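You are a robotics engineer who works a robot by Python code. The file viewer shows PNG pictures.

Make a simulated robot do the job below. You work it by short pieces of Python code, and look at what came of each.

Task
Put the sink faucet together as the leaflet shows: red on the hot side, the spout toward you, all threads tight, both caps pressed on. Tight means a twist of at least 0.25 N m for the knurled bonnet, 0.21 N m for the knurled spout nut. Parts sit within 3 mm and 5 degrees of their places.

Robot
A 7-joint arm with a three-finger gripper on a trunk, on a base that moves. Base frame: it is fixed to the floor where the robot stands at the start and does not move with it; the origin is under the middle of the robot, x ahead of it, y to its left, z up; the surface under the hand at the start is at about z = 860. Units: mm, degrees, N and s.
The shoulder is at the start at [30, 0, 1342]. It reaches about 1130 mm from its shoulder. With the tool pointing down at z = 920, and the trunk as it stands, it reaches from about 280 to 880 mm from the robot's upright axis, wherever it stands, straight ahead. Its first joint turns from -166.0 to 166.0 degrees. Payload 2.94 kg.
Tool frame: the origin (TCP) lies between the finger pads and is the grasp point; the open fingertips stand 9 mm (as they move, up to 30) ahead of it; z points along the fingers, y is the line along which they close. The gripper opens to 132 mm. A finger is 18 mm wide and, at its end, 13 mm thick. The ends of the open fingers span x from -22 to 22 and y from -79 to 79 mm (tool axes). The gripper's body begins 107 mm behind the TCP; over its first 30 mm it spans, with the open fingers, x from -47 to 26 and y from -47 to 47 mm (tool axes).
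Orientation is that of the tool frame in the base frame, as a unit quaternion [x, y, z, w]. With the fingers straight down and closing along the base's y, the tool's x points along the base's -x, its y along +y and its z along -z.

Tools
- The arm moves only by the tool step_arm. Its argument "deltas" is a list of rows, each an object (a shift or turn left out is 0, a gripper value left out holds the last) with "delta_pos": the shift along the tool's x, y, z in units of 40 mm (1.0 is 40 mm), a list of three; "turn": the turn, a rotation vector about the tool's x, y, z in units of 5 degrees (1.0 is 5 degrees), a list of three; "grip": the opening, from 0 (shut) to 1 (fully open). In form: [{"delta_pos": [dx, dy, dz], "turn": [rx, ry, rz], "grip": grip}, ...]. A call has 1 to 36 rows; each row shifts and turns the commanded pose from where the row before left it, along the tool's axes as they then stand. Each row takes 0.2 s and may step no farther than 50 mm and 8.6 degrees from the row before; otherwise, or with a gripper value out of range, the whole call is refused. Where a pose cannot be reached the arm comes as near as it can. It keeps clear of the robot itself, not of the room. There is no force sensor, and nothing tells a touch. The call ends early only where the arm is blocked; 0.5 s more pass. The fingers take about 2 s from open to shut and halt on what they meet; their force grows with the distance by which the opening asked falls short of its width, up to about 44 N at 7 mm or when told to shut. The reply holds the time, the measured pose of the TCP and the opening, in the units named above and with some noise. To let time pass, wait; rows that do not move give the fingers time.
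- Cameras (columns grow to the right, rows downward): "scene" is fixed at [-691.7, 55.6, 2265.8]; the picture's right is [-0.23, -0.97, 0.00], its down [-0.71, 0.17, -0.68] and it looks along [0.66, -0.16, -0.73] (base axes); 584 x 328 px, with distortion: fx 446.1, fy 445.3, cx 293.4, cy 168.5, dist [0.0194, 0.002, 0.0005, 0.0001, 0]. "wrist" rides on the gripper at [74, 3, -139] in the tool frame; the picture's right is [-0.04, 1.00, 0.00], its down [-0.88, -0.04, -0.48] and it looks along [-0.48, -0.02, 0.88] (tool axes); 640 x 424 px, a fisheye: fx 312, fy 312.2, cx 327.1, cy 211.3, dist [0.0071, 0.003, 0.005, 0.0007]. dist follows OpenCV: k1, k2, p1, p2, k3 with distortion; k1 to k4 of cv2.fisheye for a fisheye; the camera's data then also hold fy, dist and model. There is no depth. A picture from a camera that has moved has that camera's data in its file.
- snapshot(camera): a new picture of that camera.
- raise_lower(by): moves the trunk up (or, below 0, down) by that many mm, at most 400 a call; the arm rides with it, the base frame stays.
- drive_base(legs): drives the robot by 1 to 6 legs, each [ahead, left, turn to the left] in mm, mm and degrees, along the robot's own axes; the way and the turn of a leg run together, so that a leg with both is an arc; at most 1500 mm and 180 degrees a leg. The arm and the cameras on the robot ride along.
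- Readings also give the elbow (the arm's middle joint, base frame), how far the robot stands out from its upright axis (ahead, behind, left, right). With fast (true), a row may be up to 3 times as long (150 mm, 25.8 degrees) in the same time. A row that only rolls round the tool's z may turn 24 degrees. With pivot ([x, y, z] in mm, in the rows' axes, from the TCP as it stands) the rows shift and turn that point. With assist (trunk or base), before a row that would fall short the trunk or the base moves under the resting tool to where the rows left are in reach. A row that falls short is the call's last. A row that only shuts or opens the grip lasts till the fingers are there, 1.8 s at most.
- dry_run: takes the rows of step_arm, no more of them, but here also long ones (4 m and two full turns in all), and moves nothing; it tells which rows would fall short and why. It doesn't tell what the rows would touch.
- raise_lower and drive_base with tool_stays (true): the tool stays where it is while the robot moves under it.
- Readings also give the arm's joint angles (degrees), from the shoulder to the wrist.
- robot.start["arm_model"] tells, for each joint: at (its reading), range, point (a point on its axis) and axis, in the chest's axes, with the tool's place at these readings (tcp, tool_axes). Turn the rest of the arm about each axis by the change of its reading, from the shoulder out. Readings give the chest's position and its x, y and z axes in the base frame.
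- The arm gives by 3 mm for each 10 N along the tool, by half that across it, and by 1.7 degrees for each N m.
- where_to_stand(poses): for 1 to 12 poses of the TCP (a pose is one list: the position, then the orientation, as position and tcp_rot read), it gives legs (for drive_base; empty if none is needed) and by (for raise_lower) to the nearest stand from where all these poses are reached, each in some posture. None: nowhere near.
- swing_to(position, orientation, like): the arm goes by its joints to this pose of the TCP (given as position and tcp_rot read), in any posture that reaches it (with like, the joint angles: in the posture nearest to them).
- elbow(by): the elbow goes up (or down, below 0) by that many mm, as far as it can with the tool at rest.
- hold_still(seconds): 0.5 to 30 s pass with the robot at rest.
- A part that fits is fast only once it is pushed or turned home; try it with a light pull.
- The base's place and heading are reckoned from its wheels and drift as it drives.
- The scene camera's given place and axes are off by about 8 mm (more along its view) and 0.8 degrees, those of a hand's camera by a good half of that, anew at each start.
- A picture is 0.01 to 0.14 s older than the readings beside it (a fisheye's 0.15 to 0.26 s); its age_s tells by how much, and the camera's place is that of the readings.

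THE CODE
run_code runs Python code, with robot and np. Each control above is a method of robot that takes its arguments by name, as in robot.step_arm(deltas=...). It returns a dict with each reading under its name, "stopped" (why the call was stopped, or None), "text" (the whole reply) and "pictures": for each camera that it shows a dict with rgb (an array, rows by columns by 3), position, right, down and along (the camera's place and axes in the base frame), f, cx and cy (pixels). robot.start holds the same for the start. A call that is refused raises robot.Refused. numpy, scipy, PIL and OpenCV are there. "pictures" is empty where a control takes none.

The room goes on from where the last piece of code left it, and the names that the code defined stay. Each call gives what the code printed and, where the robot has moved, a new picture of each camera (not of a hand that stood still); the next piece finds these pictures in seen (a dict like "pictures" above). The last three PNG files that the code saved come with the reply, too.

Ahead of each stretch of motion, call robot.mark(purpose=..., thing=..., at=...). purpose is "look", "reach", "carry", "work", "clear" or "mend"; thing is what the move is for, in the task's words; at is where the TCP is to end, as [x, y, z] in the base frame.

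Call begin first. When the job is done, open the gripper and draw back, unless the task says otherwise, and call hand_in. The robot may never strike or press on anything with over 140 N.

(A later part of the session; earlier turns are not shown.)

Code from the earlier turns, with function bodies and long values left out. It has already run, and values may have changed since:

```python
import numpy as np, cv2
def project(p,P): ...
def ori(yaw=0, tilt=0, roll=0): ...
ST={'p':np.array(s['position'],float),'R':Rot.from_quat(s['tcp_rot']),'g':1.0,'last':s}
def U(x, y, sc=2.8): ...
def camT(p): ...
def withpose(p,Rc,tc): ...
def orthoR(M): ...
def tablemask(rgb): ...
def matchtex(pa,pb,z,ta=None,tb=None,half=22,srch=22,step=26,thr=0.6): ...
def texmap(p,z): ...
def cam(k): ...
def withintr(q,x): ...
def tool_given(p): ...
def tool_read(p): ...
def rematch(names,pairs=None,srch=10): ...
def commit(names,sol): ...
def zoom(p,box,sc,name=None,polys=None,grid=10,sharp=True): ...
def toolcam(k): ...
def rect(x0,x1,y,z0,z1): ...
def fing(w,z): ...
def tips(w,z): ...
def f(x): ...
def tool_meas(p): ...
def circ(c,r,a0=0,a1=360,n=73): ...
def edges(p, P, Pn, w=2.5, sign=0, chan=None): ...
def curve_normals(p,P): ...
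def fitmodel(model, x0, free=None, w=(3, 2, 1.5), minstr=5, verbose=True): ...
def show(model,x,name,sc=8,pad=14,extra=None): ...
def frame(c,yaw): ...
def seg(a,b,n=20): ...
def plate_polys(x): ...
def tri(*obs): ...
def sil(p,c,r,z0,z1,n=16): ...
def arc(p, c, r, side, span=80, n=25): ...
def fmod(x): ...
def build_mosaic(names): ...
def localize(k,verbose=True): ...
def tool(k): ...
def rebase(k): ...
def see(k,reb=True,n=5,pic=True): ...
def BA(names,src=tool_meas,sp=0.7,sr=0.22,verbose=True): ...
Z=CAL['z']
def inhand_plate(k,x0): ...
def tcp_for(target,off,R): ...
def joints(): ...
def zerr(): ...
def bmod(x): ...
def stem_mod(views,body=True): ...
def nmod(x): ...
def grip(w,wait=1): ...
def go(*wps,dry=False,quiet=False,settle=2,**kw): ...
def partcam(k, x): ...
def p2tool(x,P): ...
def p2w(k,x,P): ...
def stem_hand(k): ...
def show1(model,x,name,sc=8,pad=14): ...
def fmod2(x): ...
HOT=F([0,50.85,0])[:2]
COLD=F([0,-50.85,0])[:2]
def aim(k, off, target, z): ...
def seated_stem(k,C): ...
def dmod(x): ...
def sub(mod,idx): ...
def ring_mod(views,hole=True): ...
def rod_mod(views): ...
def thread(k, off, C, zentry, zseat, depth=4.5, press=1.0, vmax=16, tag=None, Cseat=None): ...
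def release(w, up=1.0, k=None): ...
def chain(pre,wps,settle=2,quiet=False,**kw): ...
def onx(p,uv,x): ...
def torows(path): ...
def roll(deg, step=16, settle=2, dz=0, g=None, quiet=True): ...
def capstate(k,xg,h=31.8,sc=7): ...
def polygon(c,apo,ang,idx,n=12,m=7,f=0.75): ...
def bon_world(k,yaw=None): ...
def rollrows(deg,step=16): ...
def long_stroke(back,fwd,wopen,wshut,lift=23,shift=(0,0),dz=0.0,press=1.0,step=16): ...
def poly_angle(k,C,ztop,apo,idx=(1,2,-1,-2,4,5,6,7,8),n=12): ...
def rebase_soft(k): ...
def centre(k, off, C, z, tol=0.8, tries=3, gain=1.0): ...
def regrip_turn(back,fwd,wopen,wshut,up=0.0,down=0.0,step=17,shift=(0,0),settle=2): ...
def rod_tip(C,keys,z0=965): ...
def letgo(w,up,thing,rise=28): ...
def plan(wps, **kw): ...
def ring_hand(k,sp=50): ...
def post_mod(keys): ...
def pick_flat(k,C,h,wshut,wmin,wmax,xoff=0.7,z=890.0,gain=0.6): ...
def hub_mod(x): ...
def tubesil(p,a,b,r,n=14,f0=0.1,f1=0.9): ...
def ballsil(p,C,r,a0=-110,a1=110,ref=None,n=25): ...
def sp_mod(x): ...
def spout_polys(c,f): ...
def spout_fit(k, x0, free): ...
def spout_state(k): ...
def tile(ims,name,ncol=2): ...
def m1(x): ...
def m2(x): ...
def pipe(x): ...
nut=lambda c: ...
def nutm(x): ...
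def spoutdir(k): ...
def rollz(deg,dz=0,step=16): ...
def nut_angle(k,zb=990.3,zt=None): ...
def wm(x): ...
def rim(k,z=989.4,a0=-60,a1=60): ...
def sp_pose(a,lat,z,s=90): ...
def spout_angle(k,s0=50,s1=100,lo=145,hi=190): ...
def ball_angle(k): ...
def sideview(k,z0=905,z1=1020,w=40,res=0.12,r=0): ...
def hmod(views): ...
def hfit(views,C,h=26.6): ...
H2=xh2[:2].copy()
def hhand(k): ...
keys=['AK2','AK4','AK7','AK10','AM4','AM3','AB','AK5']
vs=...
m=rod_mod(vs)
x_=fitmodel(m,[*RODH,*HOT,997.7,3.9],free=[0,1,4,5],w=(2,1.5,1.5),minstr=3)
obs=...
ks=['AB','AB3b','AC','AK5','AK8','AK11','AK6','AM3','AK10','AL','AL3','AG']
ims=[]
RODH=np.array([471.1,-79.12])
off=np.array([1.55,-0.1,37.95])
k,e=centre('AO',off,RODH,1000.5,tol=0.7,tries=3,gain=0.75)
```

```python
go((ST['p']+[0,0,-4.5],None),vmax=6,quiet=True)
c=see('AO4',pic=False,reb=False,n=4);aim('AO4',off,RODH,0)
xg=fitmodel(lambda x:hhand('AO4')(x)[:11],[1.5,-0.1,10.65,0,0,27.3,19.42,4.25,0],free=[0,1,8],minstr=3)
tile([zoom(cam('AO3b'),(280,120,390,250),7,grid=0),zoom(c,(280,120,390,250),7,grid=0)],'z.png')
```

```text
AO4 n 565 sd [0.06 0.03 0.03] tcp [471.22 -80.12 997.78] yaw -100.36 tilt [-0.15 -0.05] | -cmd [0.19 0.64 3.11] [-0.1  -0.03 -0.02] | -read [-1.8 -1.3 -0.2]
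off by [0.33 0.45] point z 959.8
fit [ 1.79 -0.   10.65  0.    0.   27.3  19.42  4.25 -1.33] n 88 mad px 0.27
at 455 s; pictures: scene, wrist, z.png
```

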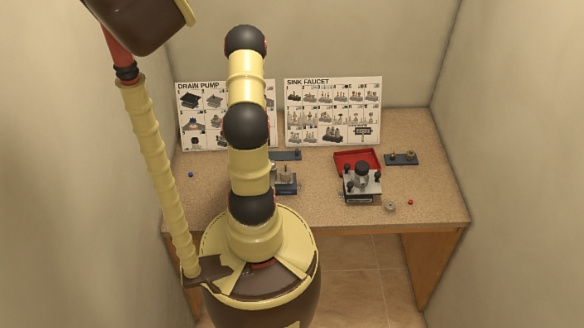

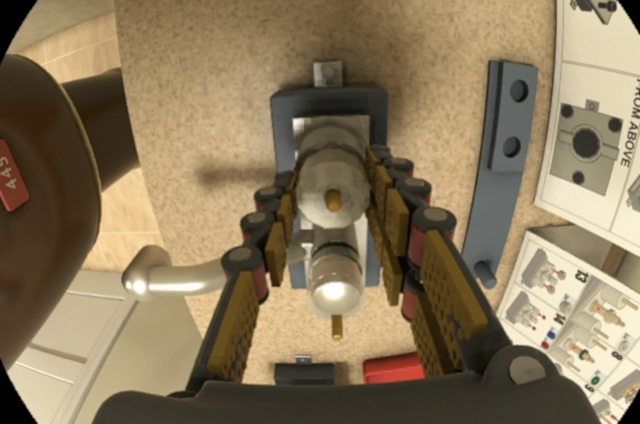

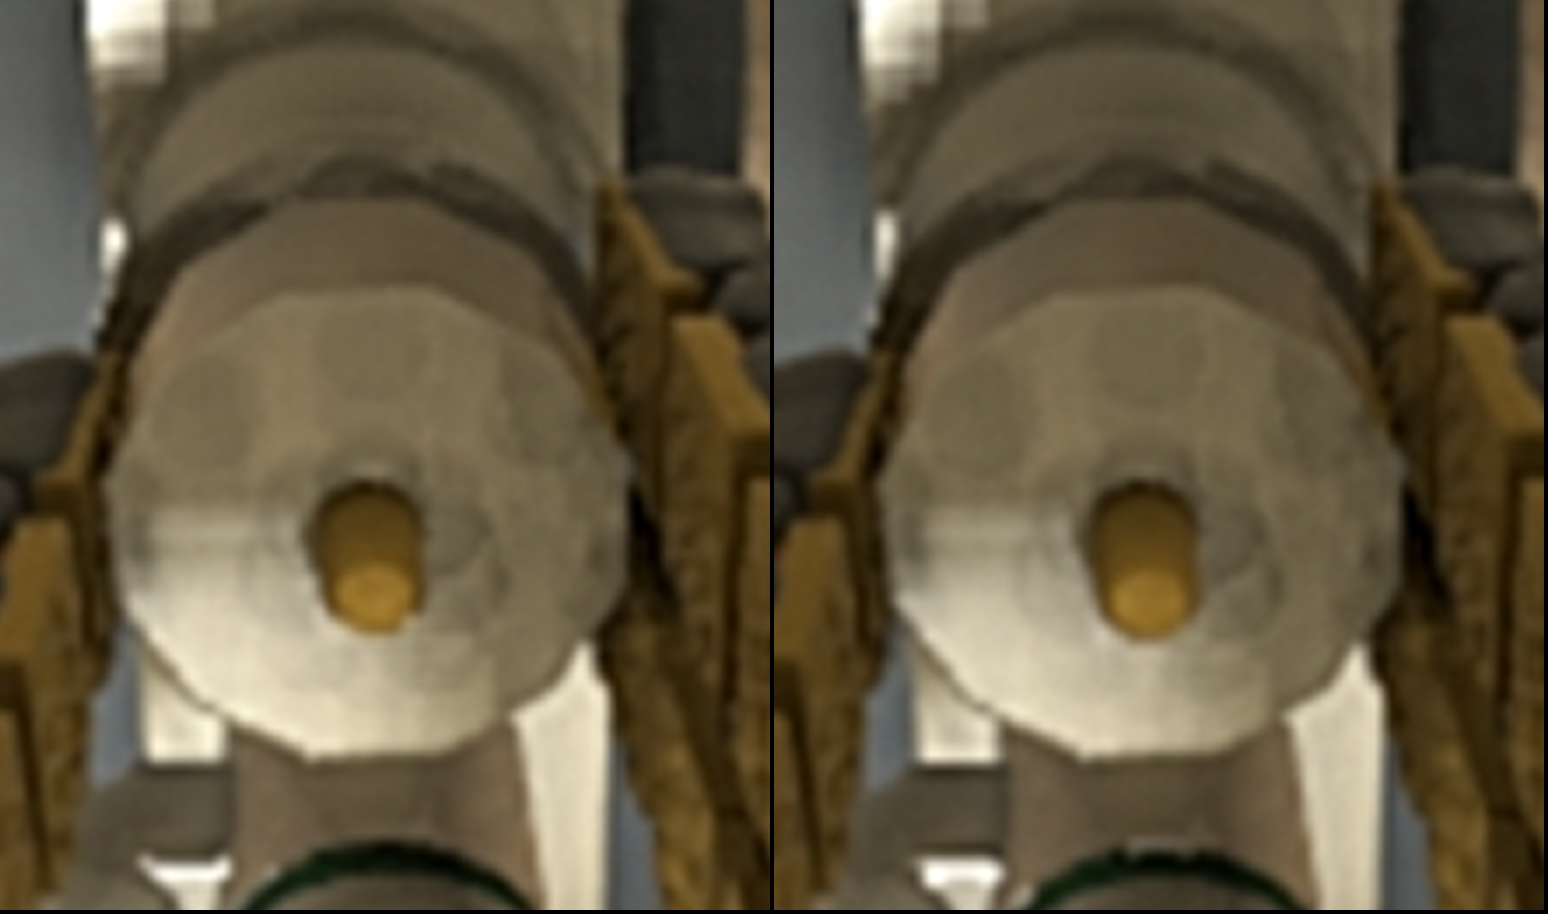

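```python
Rh=ori(44);tph=tcp_for([*H2,Z],[0.9,0.15,0],Rh);tph[2]=925
letgo(50,3.2,'handle',rise=48)
see('AO5',pic=False,reb=False,n=3)
robot.mark(purpose='reach',thing='handle',at=[*tph[:2],898.0])
wps=[([465,-110,1072],ori(-95)),([410,-270,1085],ori(-50),54),([270,-430,1080],ori(5)),([242,-550,1015],ori(40)),([tph[0]-2,tph[1]-2,960],Rh),(tph,Rh)]
go(*wps)
c=see('AP')
v2=[c,cam('S'),cam('AG'),cam('AG2')]
xh2=hfit(v2,H2,27.2);show(hmod(v2),xh2,'z.png',sc=7,pad=8)
```

```text
AO5 n 623 sd [0.07 0.04 0.03] tcp [ 471.21  -79.8  1045.26] yaw -100.36 tilt [ 0.28 -0.23] | -cmd [ 0.18  0.96 -0.62] [ 0.33 -0.21 -0.01] | -read [-0.4 -0.6 -0.6]
t 462.2 pos [250.9, -550.4, 923.0] err [-1.1  0.9 -2. ] rot err [ 0.32  0.13 -0.21] yaw 43.8 w 53.6 stopped None
AP n 340 sd [0.03 0.07 0.06] tcp [ 250.13 -550.08  922.83] yaw 43.74 tilt [0.28 0.13] | -cmd [-1.83  1.23 -2.17] [ 0.28  0.13 -0.26] | -read [-0.8  0.3 -0.2]
score 0.37 [ 251.26 -551.87   27.     19.25   13.95    4.38]
at 462 s; pictures: scene, wrist, w.png, z.png
```

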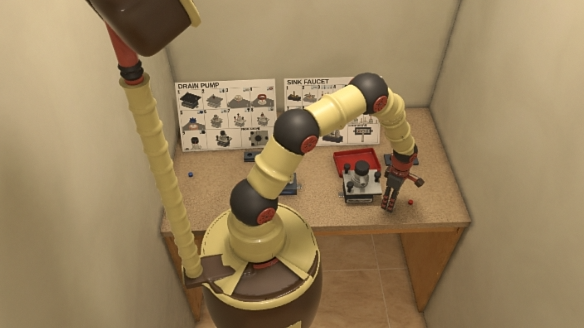

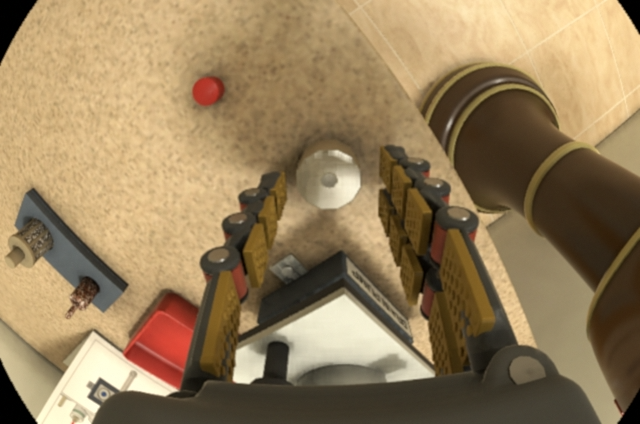

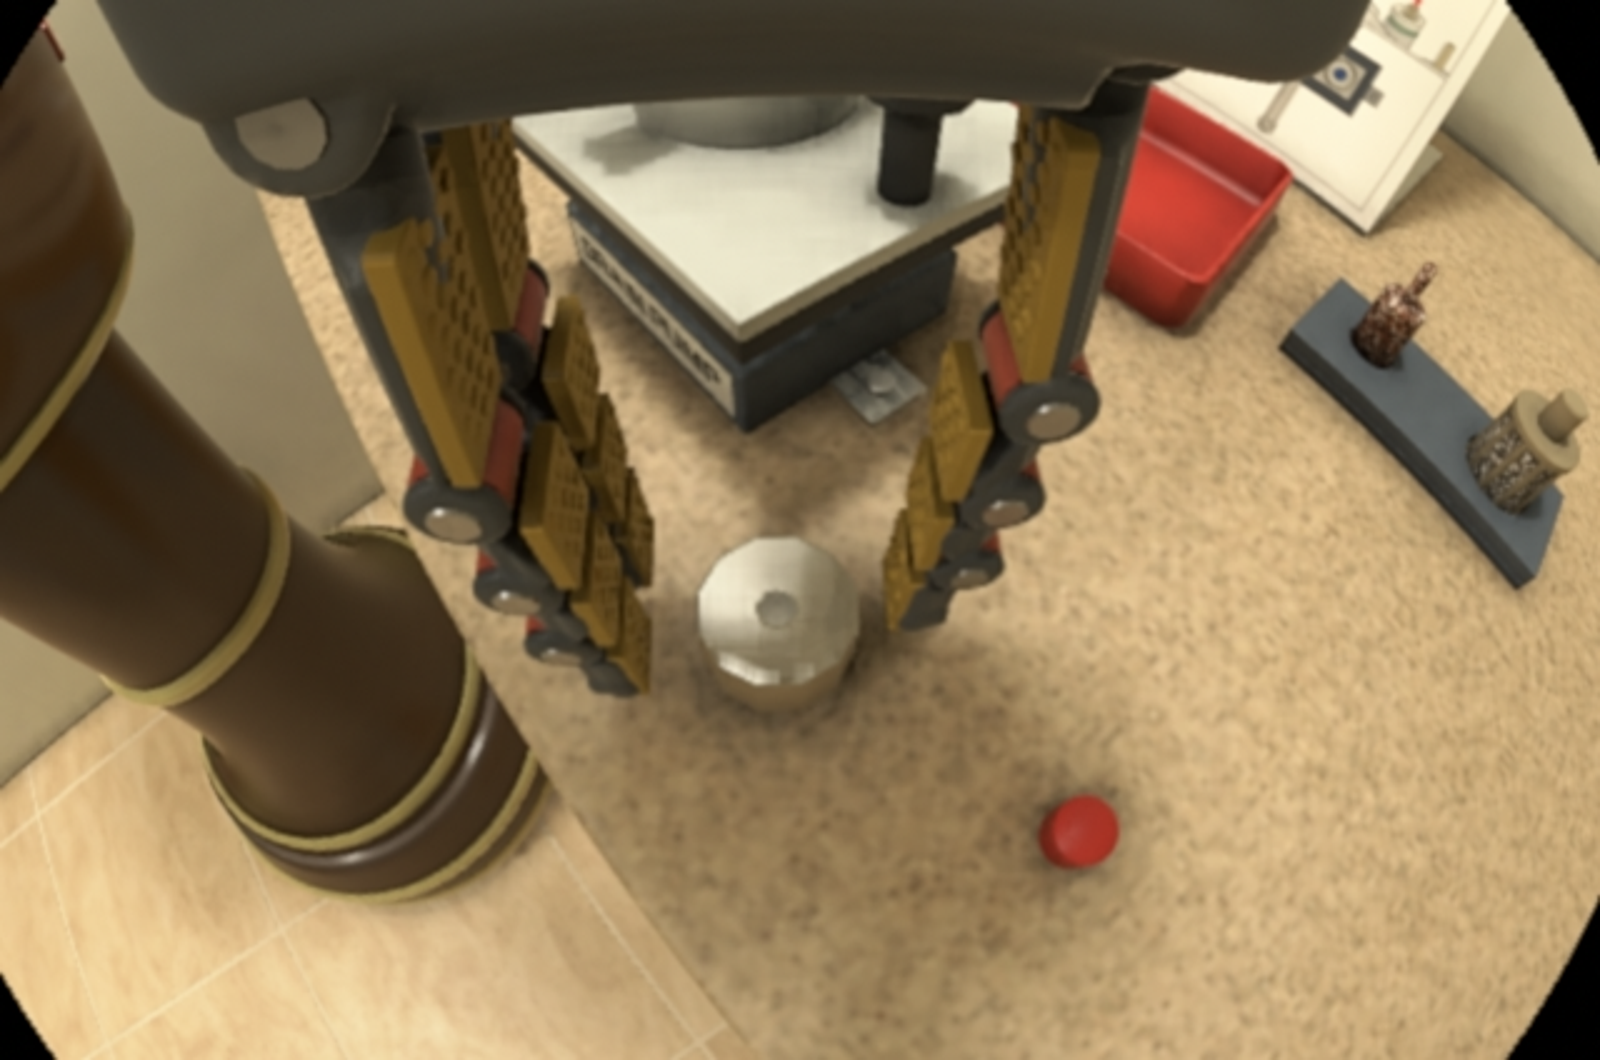

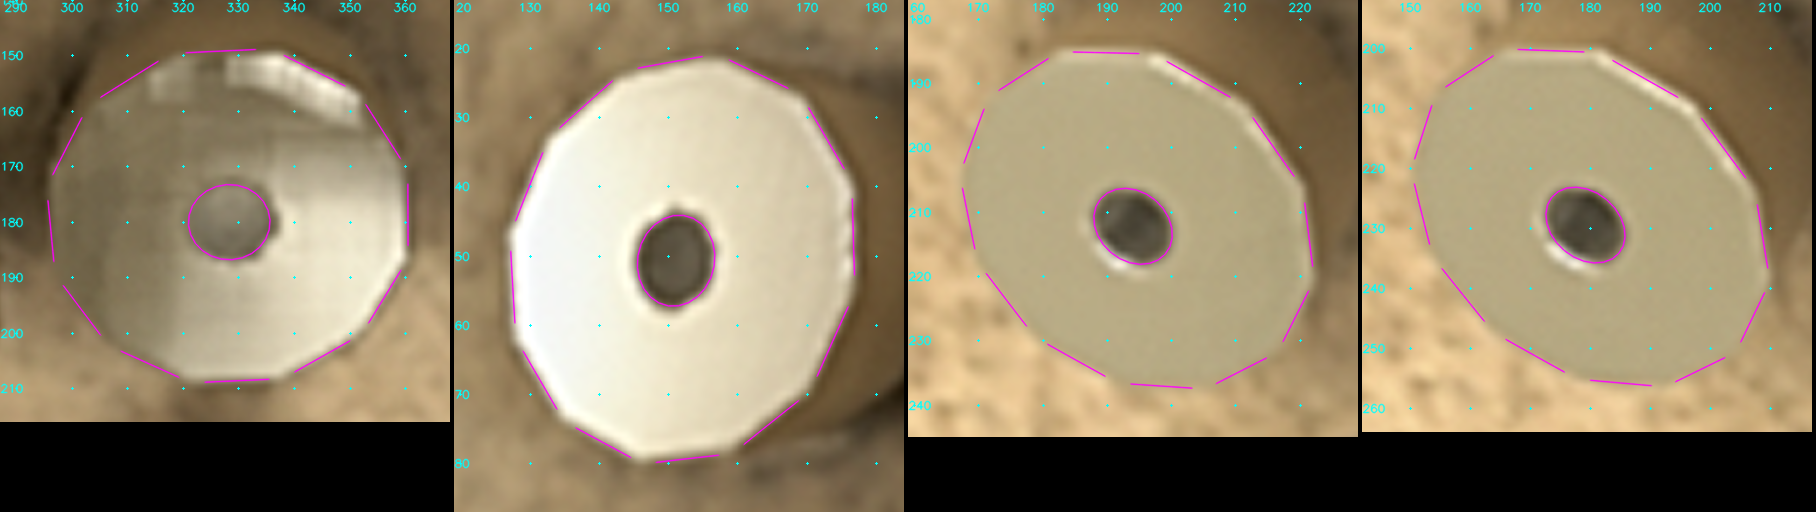

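```python
H2=xh2[:2].copy()
pin=pick_flat('AP',H2,27.3,30,35,42,xoff=0.9,z=898.0,gain=0.7)
xg=fitmodel(lambda x:hhand('AP2')(x)[:11],[*pin,0,0,27.3,19.42,4.3,0],free=[0,1,8],minstr=3)
RODC=np.array([452.72,-178.63])
Rr=ori(79.3);off=p2tool(xg,[0,0,-27.3])
tp=tcp_for([*RODC,1006],off,Rr);print(tp)
robot.mark(purpose='carry',thing='handle',at=[*tp[:2],998.0])
go((ST['p']+[-5,-5,60],None),([243,-548,1030],None),([275,-420,1092],ori(55)),([425,-230,1075],ori(76)),(tp,Rr))
c=see('AQ')
xg2=fitmodel(lambda x:hhand('AQ')(x)[:11],xg,free=[0,1,8],minstr=3)
tile([zoom(cam('AP2'),(290,135,375,235),8),show1(lambda x:hhand('AQ')(x)[:11],xg,None)],'z.png')
```

```text
pick off by [-1.98  1.45]
t 464.9 pos [254.5, -552.0, 897.5] err [ 2.7 -0.7 -0.5] rot err [ 0.19 -0.06  0.06] yaw 43.8 w 38.2 stopped None
AP2 n 305 sd [0.03 0.05 0.04] tcp [ 252.43 -550.14  897.38] yaw 43.74 tilt [0.39 0.19] | -cmd [ 0.62  1.18 -0.62] [0.11 0.07 0.  ] | -read [-2.1  1.9 -0.1]
in hand [ 2.07 -0.51  9.81]
fit [ 2.01 -0.15  9.81  0.    0.   27.3  19.42  4.3   3.79] n 90 mad px 0.46
[ 452.9491 -176.6287 1043.1134]
t 468.7 pos [452.7, -177.2, 1044.3] err [-0.2 -0.6  1.2] rot err [-0.03 -0.32  0.31] yaw 79.6 w 38.2 stopped None
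AQ n 604 sd [0.07 0.03 0.03] tcp [ 451.46 -175.72 1042.61] yaw 79.63 tilt [0.14 0.14] | -cmd [-1.48  0.91 -0.5 ] [0.14 0.14 0.33] | -read [-1.2  1.5 -1.7]
fit [ 1.94  0.02  9.81  0.    0.   27.3  19.42  4.3   0.96] n 93 mad px 0.18
at 469 s; pictures: scene, wrist, w.png, z.png
```

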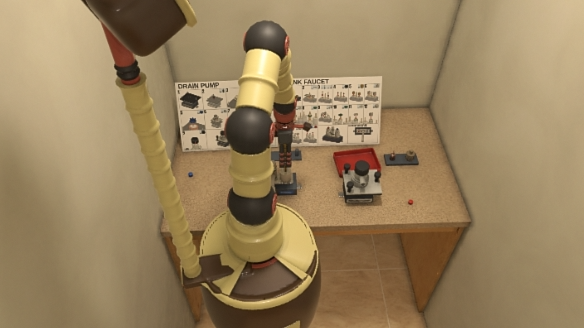

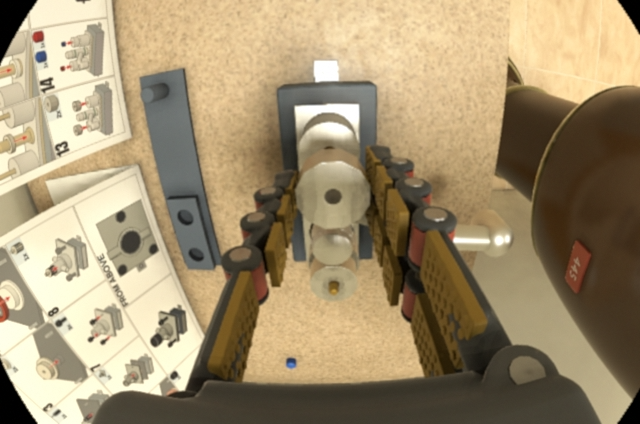

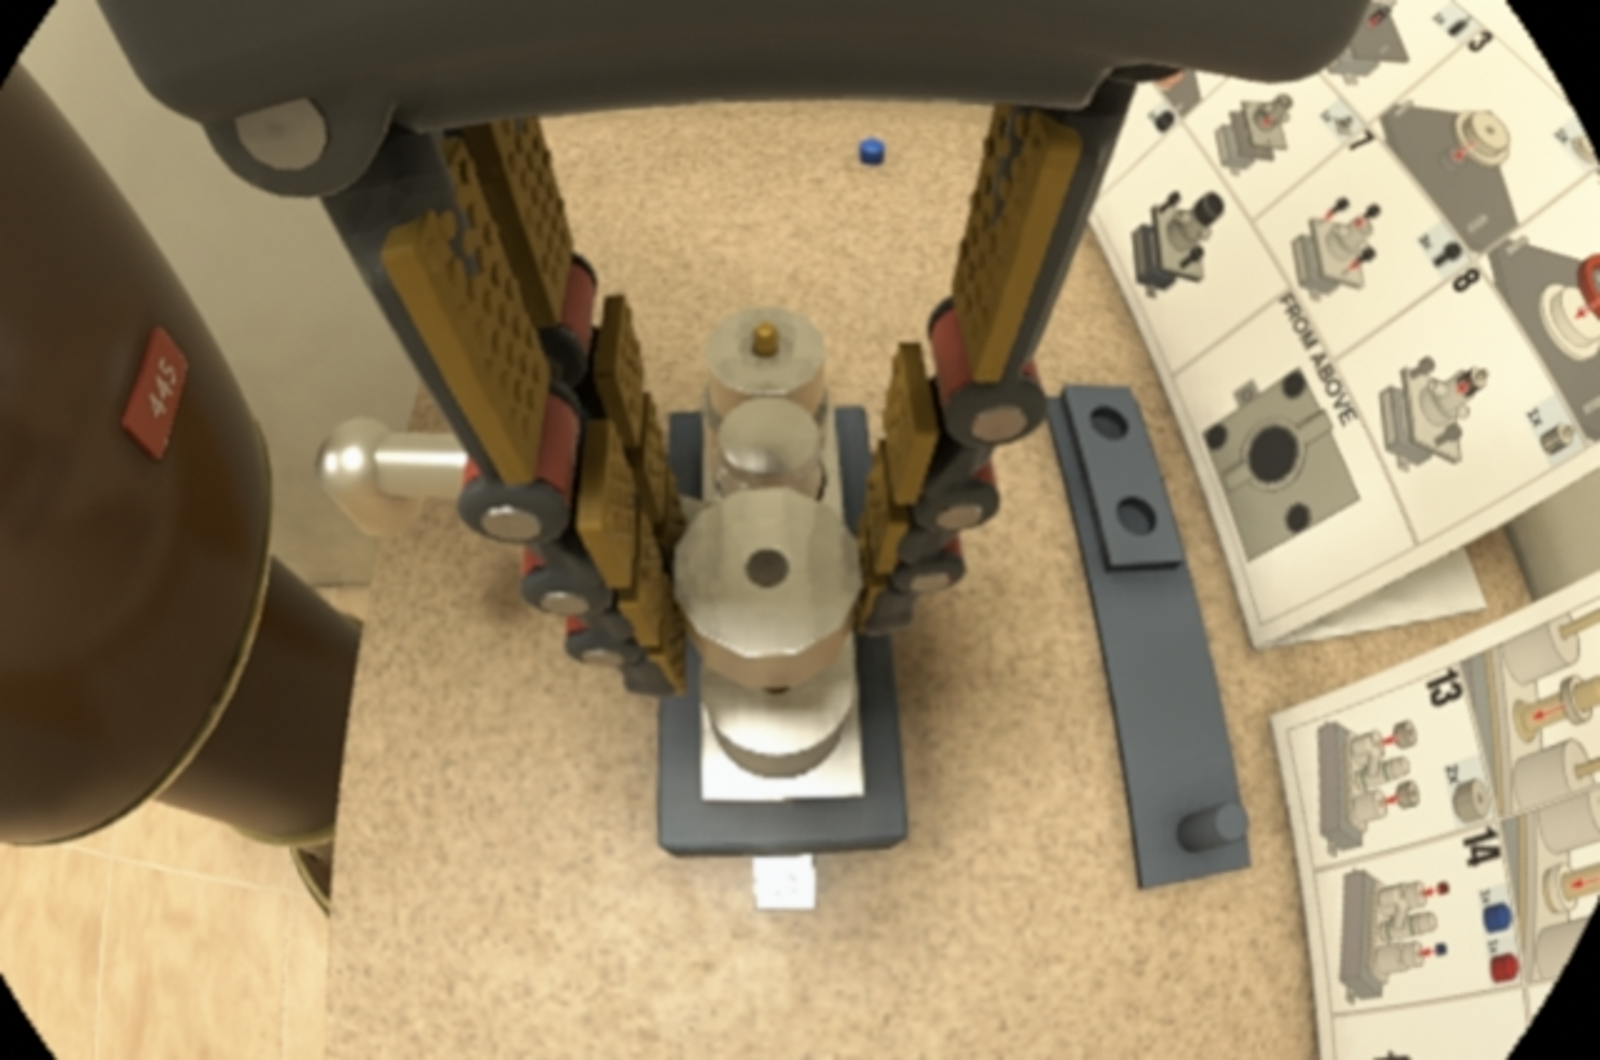

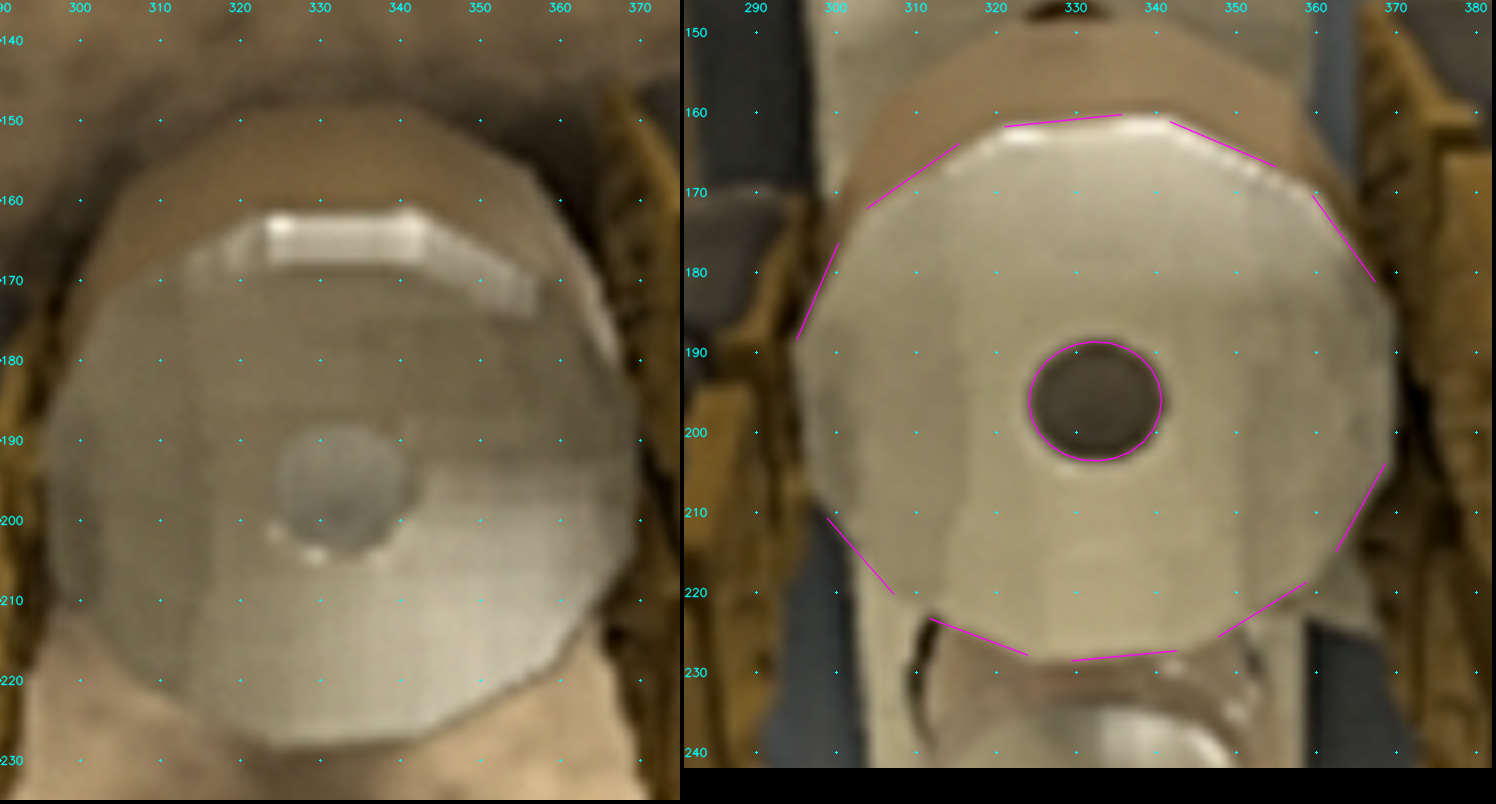

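```python
off=p2tool(xg2,[0,0,-27.3]);print(off)
k,e=centre('AQ',off,RODC,1000.5,tol=0.7,tries=3,gain=0.75)
if e<0.8:
    ok=thread(k,off,RODC,997.7,959.8,depth=5,press=3.3,tag='AQ3',vmax=12,Cseat=(RODC+COLD)/2)
    c=cam('AQ3b' if ok else 'AQ3a');zoom(c,(280,120,390,250),7,'z.png',grid=0)
```

```text
[ 1.9368  0.024  37.1134]
off by [-1.72  1.1 ] point z 1005.5
AQ+ n 589 sd [0.07 0.03 0.03] tcp [ 452.91 -176.41 1037.73] yaw 79.65 tilt [-0.03 -0.15] | -cmd [0.16 0.13 0.12] [-0.17 -0.29  0.01] | -read [-1.7  2.5 -0.4]
left 0.31
off by [-0.08  0.3 ] point z 1000.6
AQ3a n 593 sd [0.07 0.03 0.03] tcp [ 453.01 -176.84 1030.09] yaw 79.63 tilt [-0.   -0.17] | -cmd [ 0.18 -0.01  0.4 ] [-0.14 -0.31 -0.  ] | -read [-2.3  1.5  1. ]
off by [ 0.21 -0.11] point z 993.0
AQ3b n 574 sd [0.06 0.03 0.02] tcp [ 452.89 -177.08  996.88] yaw 79.63 tilt [ 0.07 -0.07] | -cmd [ 0.26 -0.36  3.67] [-0.07 -0.21 -0.01] | -read [-1.9  2.7  1.5]
off by [-0.16 -0.31] point z 959.8
at 472 s; pictures: scene, wrist, z.png
```

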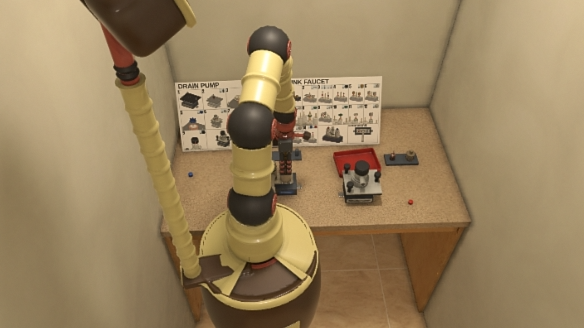

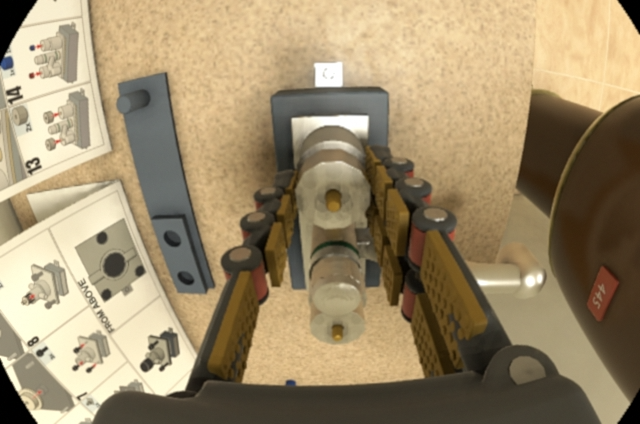

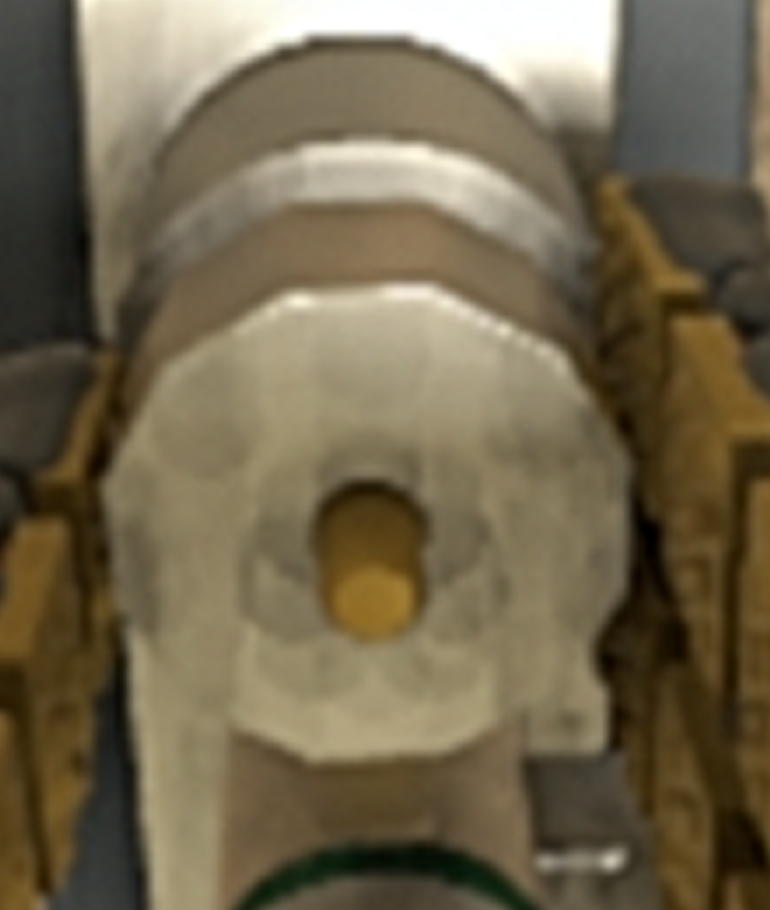

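```python
def capm(views):
    def mod(x):
        c=x[:2];r,h=x[2:4];o=[]
        for cc in views:
            o+=[(cc,arc(cc,[*c,Z],r,-1,75)),(cc,arc(cc,[*c,Z+h],r,1,75))]+[(cc,P) for P in sil(cc,c,r,Z+1,Z+h-1,5)]
        return o
    return mod
vr=[cam(k) for k in ['AP','AP2','AD','AG','AG2','S']]
print(tri((vr[0],(208,91)),(vr[2],(435.5,51)),(vr[3],(119,232))))
xr=fitmodel(capm(vr),[260.5,-643,8.7,11],w=(4,3,2,1.5));show(capm(vr),xr,'z.png',sc=9,pad=6)
vb=[cam(k) for k in ['AN','AN2','W','AL','AM3','AM2']];vb=[c for c in vb if 10<project(c,np.array([603,195,866.]))[0]<630 and 10<project(c,np.array([603,195,866.]))[1]<400]
Pb=tri((cam('AN'),(332,305)),(cam('AL'),(601,195)),(cam('AM2'),(537,273)));print(Pb)
xb=fitmodel(capm(vb),[*Pb[0][:2],8.7,11],w=(4,3,2,1.5));show(capm(vb),xb,'z2.png',sc=12,pad=6)
```

```text
(array([ 260.0477, -644.0986,  867.3142]), [array([ 0.1, -0.3]), array([-0.5,  0.5]), array([-0.3, -0. ])])
fit [ 260.14 -644.59    8.78   11.76] n 352 mad px 0.13
(array([602.6057, 196.1061, 867.6385]), [array([-0.3, -0.2]), array([ 0.5, -0.2]), array([-0.4,  0.1])])
fit [603.21 196.13   8.72  11.71] n 298 mad px 0.12
at 472 s; pictures: z.png, z2.png
```

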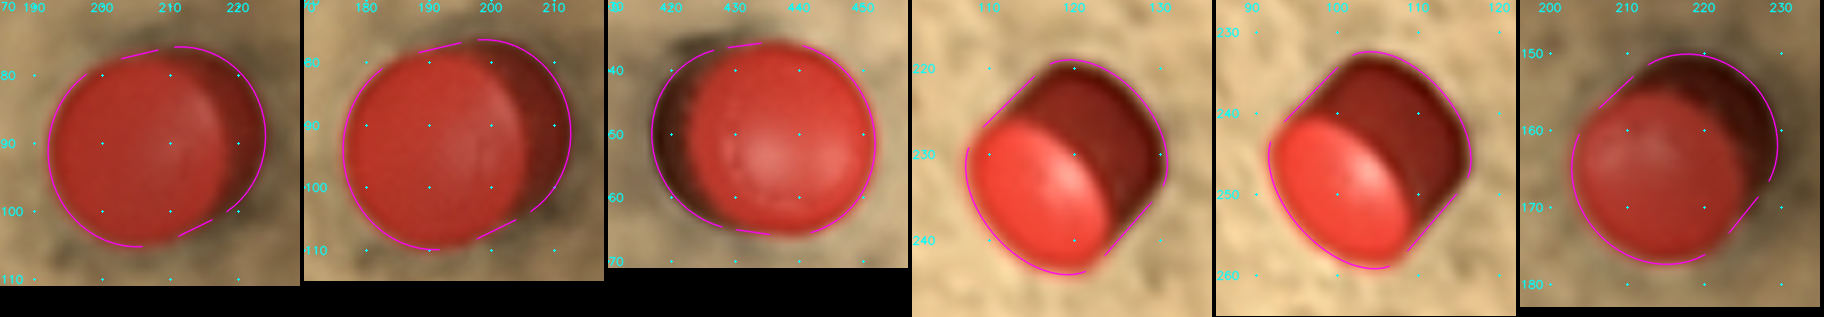

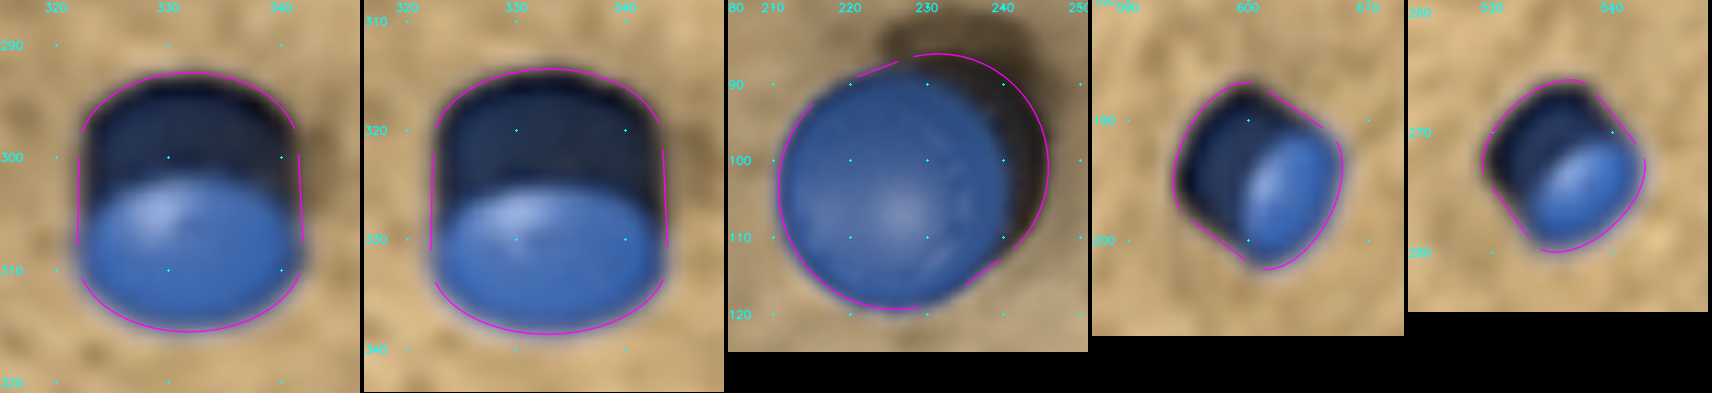

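```python
RED=xr[:2].copy();BLUE=xb[:2].copy()
Rc=ori(79.3);tpc=tcp_for([*RED,Z],[1.0,0.15,0],Rc);tpc[2]=912
letgo(50,3.4,'handle',rise=46)
see('AQ5',pic=False,reb=False,n=3)
robot.mark(purpose='reach',thing='red cap',at=[*tpc[:2],893.0])
wps=[([445,-200,1075],None),([370,-380,1098],Rc,32),([300,-565,1090],Rc),([tpc[0]+2,tpc[1]+2,985],Rc),(tpc,Rc)]
go(*wps)
c=see('AR')
vr2=[c]+vr[:5]
xr=fitmodel(capm(vr2),xr,w=(3,2,1.5));show(capm(vr2),xr,'z.png',sc=9,pad=6)
```

```text
AQ5 n 619 sd [0.07 0.04 0.03] tcp [ 452.84 -176.54 1041.96] yaw 79.63 tilt [-0.03 -0.12] | -cmd [ 0.21  0.18 -0.65] [-0.16 -0.26 -0.01] | -read [-0.5  2.1 -0.9]
t 477.5 pos [262.6, -645.3, 912.8] err [ 2.1 -1.7  0.8] rot err [ 0.07 -0.09 -0.17] yaw 79.1 w 31.9 stopped None
AR n 269 sd [0.04 0.06 0.06] tcp [ 260.57 -643.79  912.66] yaw 79.12 tilt [ 0.09 -0.03] | -cmd [ 0.1  -0.15  0.66] [ 0.09 -0.03 -0.18] | -read [-2.   1.5 -0.1]
fit [ 260.12 -644.62    8.78   11.75] n 348 mad px 0.13
at 478 s; pictures: scene, wrist, w.png, z.png
```

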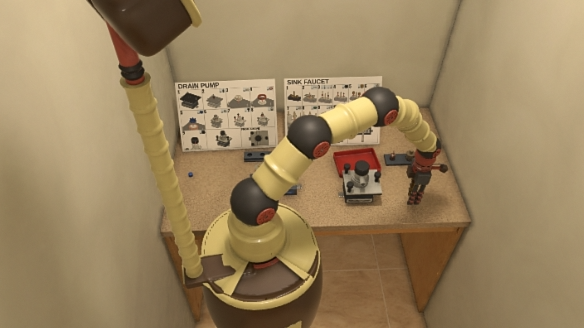

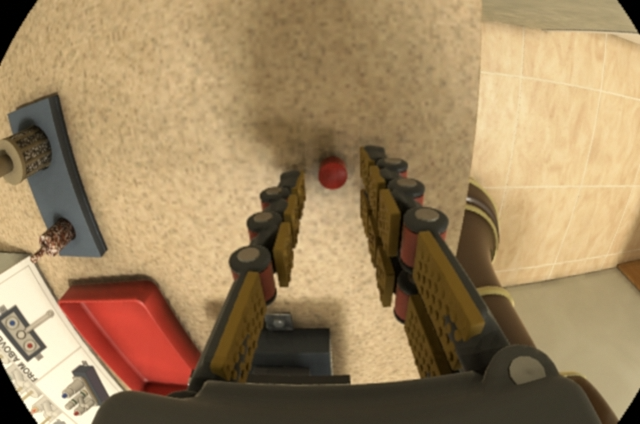

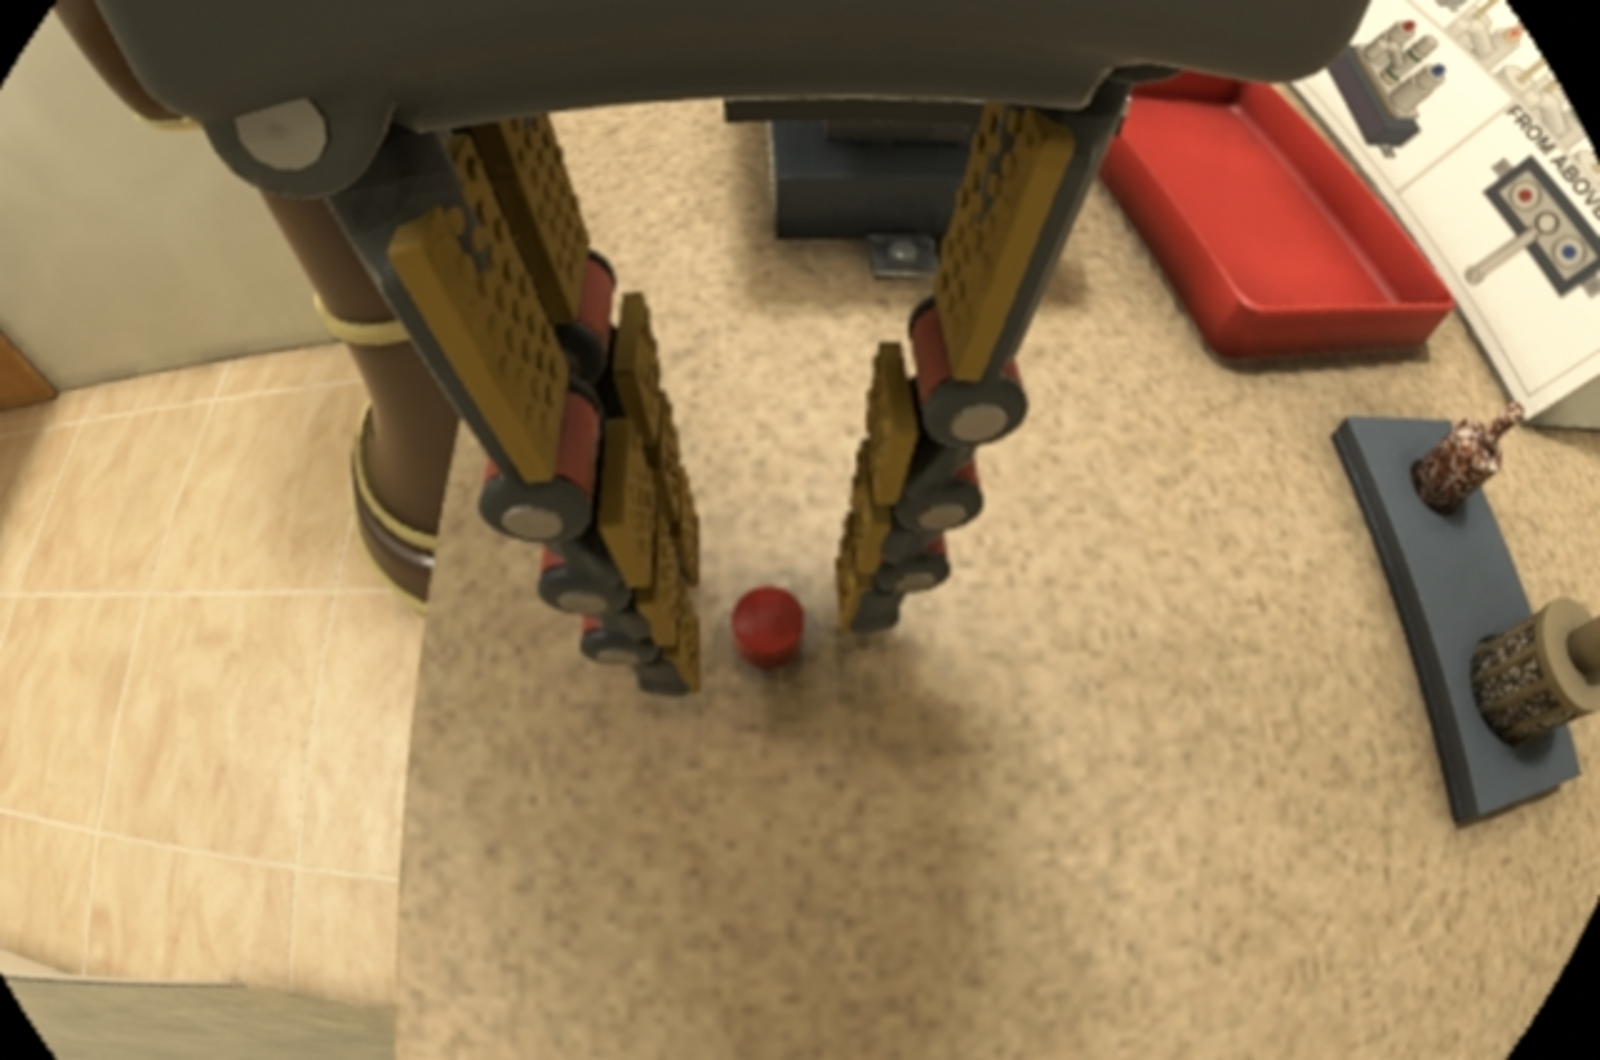

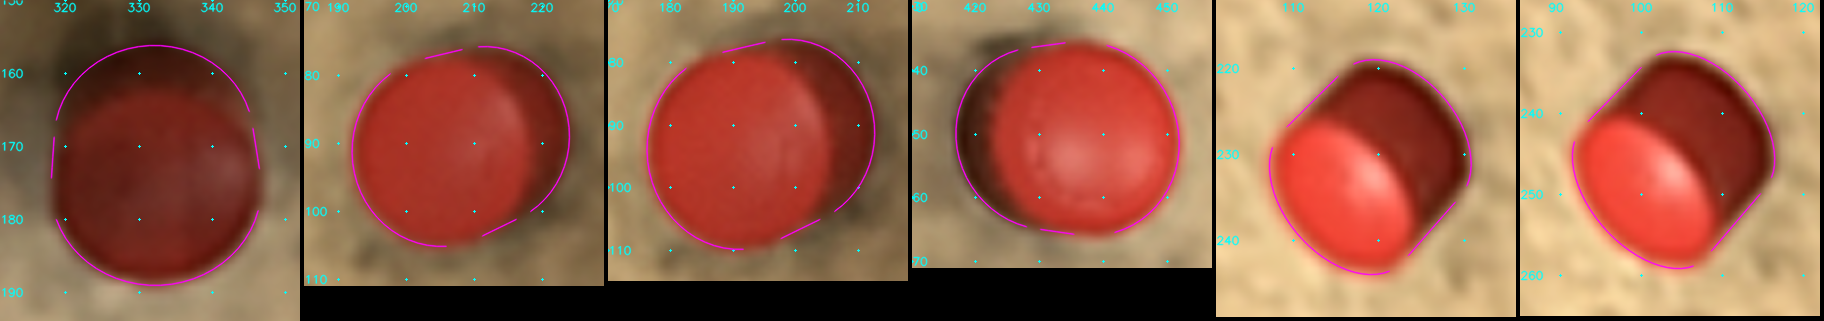

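```python
RED=xr[:2].copy()
pin=pick_flat('AR',RED,11.75,6,13,19,xoff=1.2,z=892.5)
def chand(k):
    def mod(x):
        c=partcam(k,x);h,r=x[5:7]
        return [(c,arc(c,[0,0,0],r,1,60)),(c,arc(c,[0,0,-h],r,-1,60)),(c,arc(c,[0,0,0],r,-1,45),)]
    return mod
xg=fitmodel(lambda x:chand('AR2')(x)[:2],[*pin,0,0,11.75,8.75],free=[0,1],minstr=3)
off=p2tool(xg,[0,0,-11.75])
tp=tcp_for([*RODH,1012],off,Rc);print(off,tp)
robot.mark(purpose='carry',thing='red cap',at=[*tp[:2],1019.0])
go((ST['p']+[2,2,90],None),([300,-565,1090],Rc),([375,-370,1098],Rc),([tp[0]-10,tp[1]-50,1066],Rc),(tp,Rc))
c=see('AS')
xg2=fitmodel(lambda x:chand('AS')(x)[:2],xg,free=[0,1],minstr=3)
tile([show1(chand('AR2'),xg,None,sc=12),show1(chand('AS'),xg2,None,sc=12)],'z.png')
```

```text
pick off by [ 0.04 -0.27]
t 480.0 pos [262.5, -646.7, 892.9] err [ 2.  -3.1  0.4] rot err [-0.02 -0.06  0.  ] yaw 79.1 w 16.7 stopped None
AR2 n 229 sd [0.05 0.08 0.06] tcp [ 260.79 -643.84  892.58] yaw 79.09 tilt [-0.1  -0.06] | -cmd [ 0.25 -0.21  0.08] [-0.19 -0.03 -0.04] | -read [-1.7  2.9 -0.3]
in hand [ 0.86  0.54 20.57]
fit [ 0.63  0.55 20.57  0.    0.   11.75  8.75] n 48 mad px 0.18
[ 0.628   0.5511 32.3245] [ 471.7581  -78.6053 1044.3245]
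t 485.3 pos [472.5, -79.4, 1042.8] err [ 0.7 -0.8 -1.5] rot err [-0.28 -0.38 -0.01] yaw 79.3 w 16.7 stopped None
AS n 613 sd [0.06 0.04 0.03] tcp [ 471.36  -77.04 1042.08] yaw 79.16 tilt [-0.22 -0.24] | -cmd [-0.4   1.56 -2.24] [-0.22 -0.24 -0.14] | -read [-1.1  2.4 -0.7]
fit [ 0.68  0.48 20.57  0.    0.   11.75  8.75] n 49 mad px 0.12
at 485 s; pictures: scene, wrist, w.png, z.png
```

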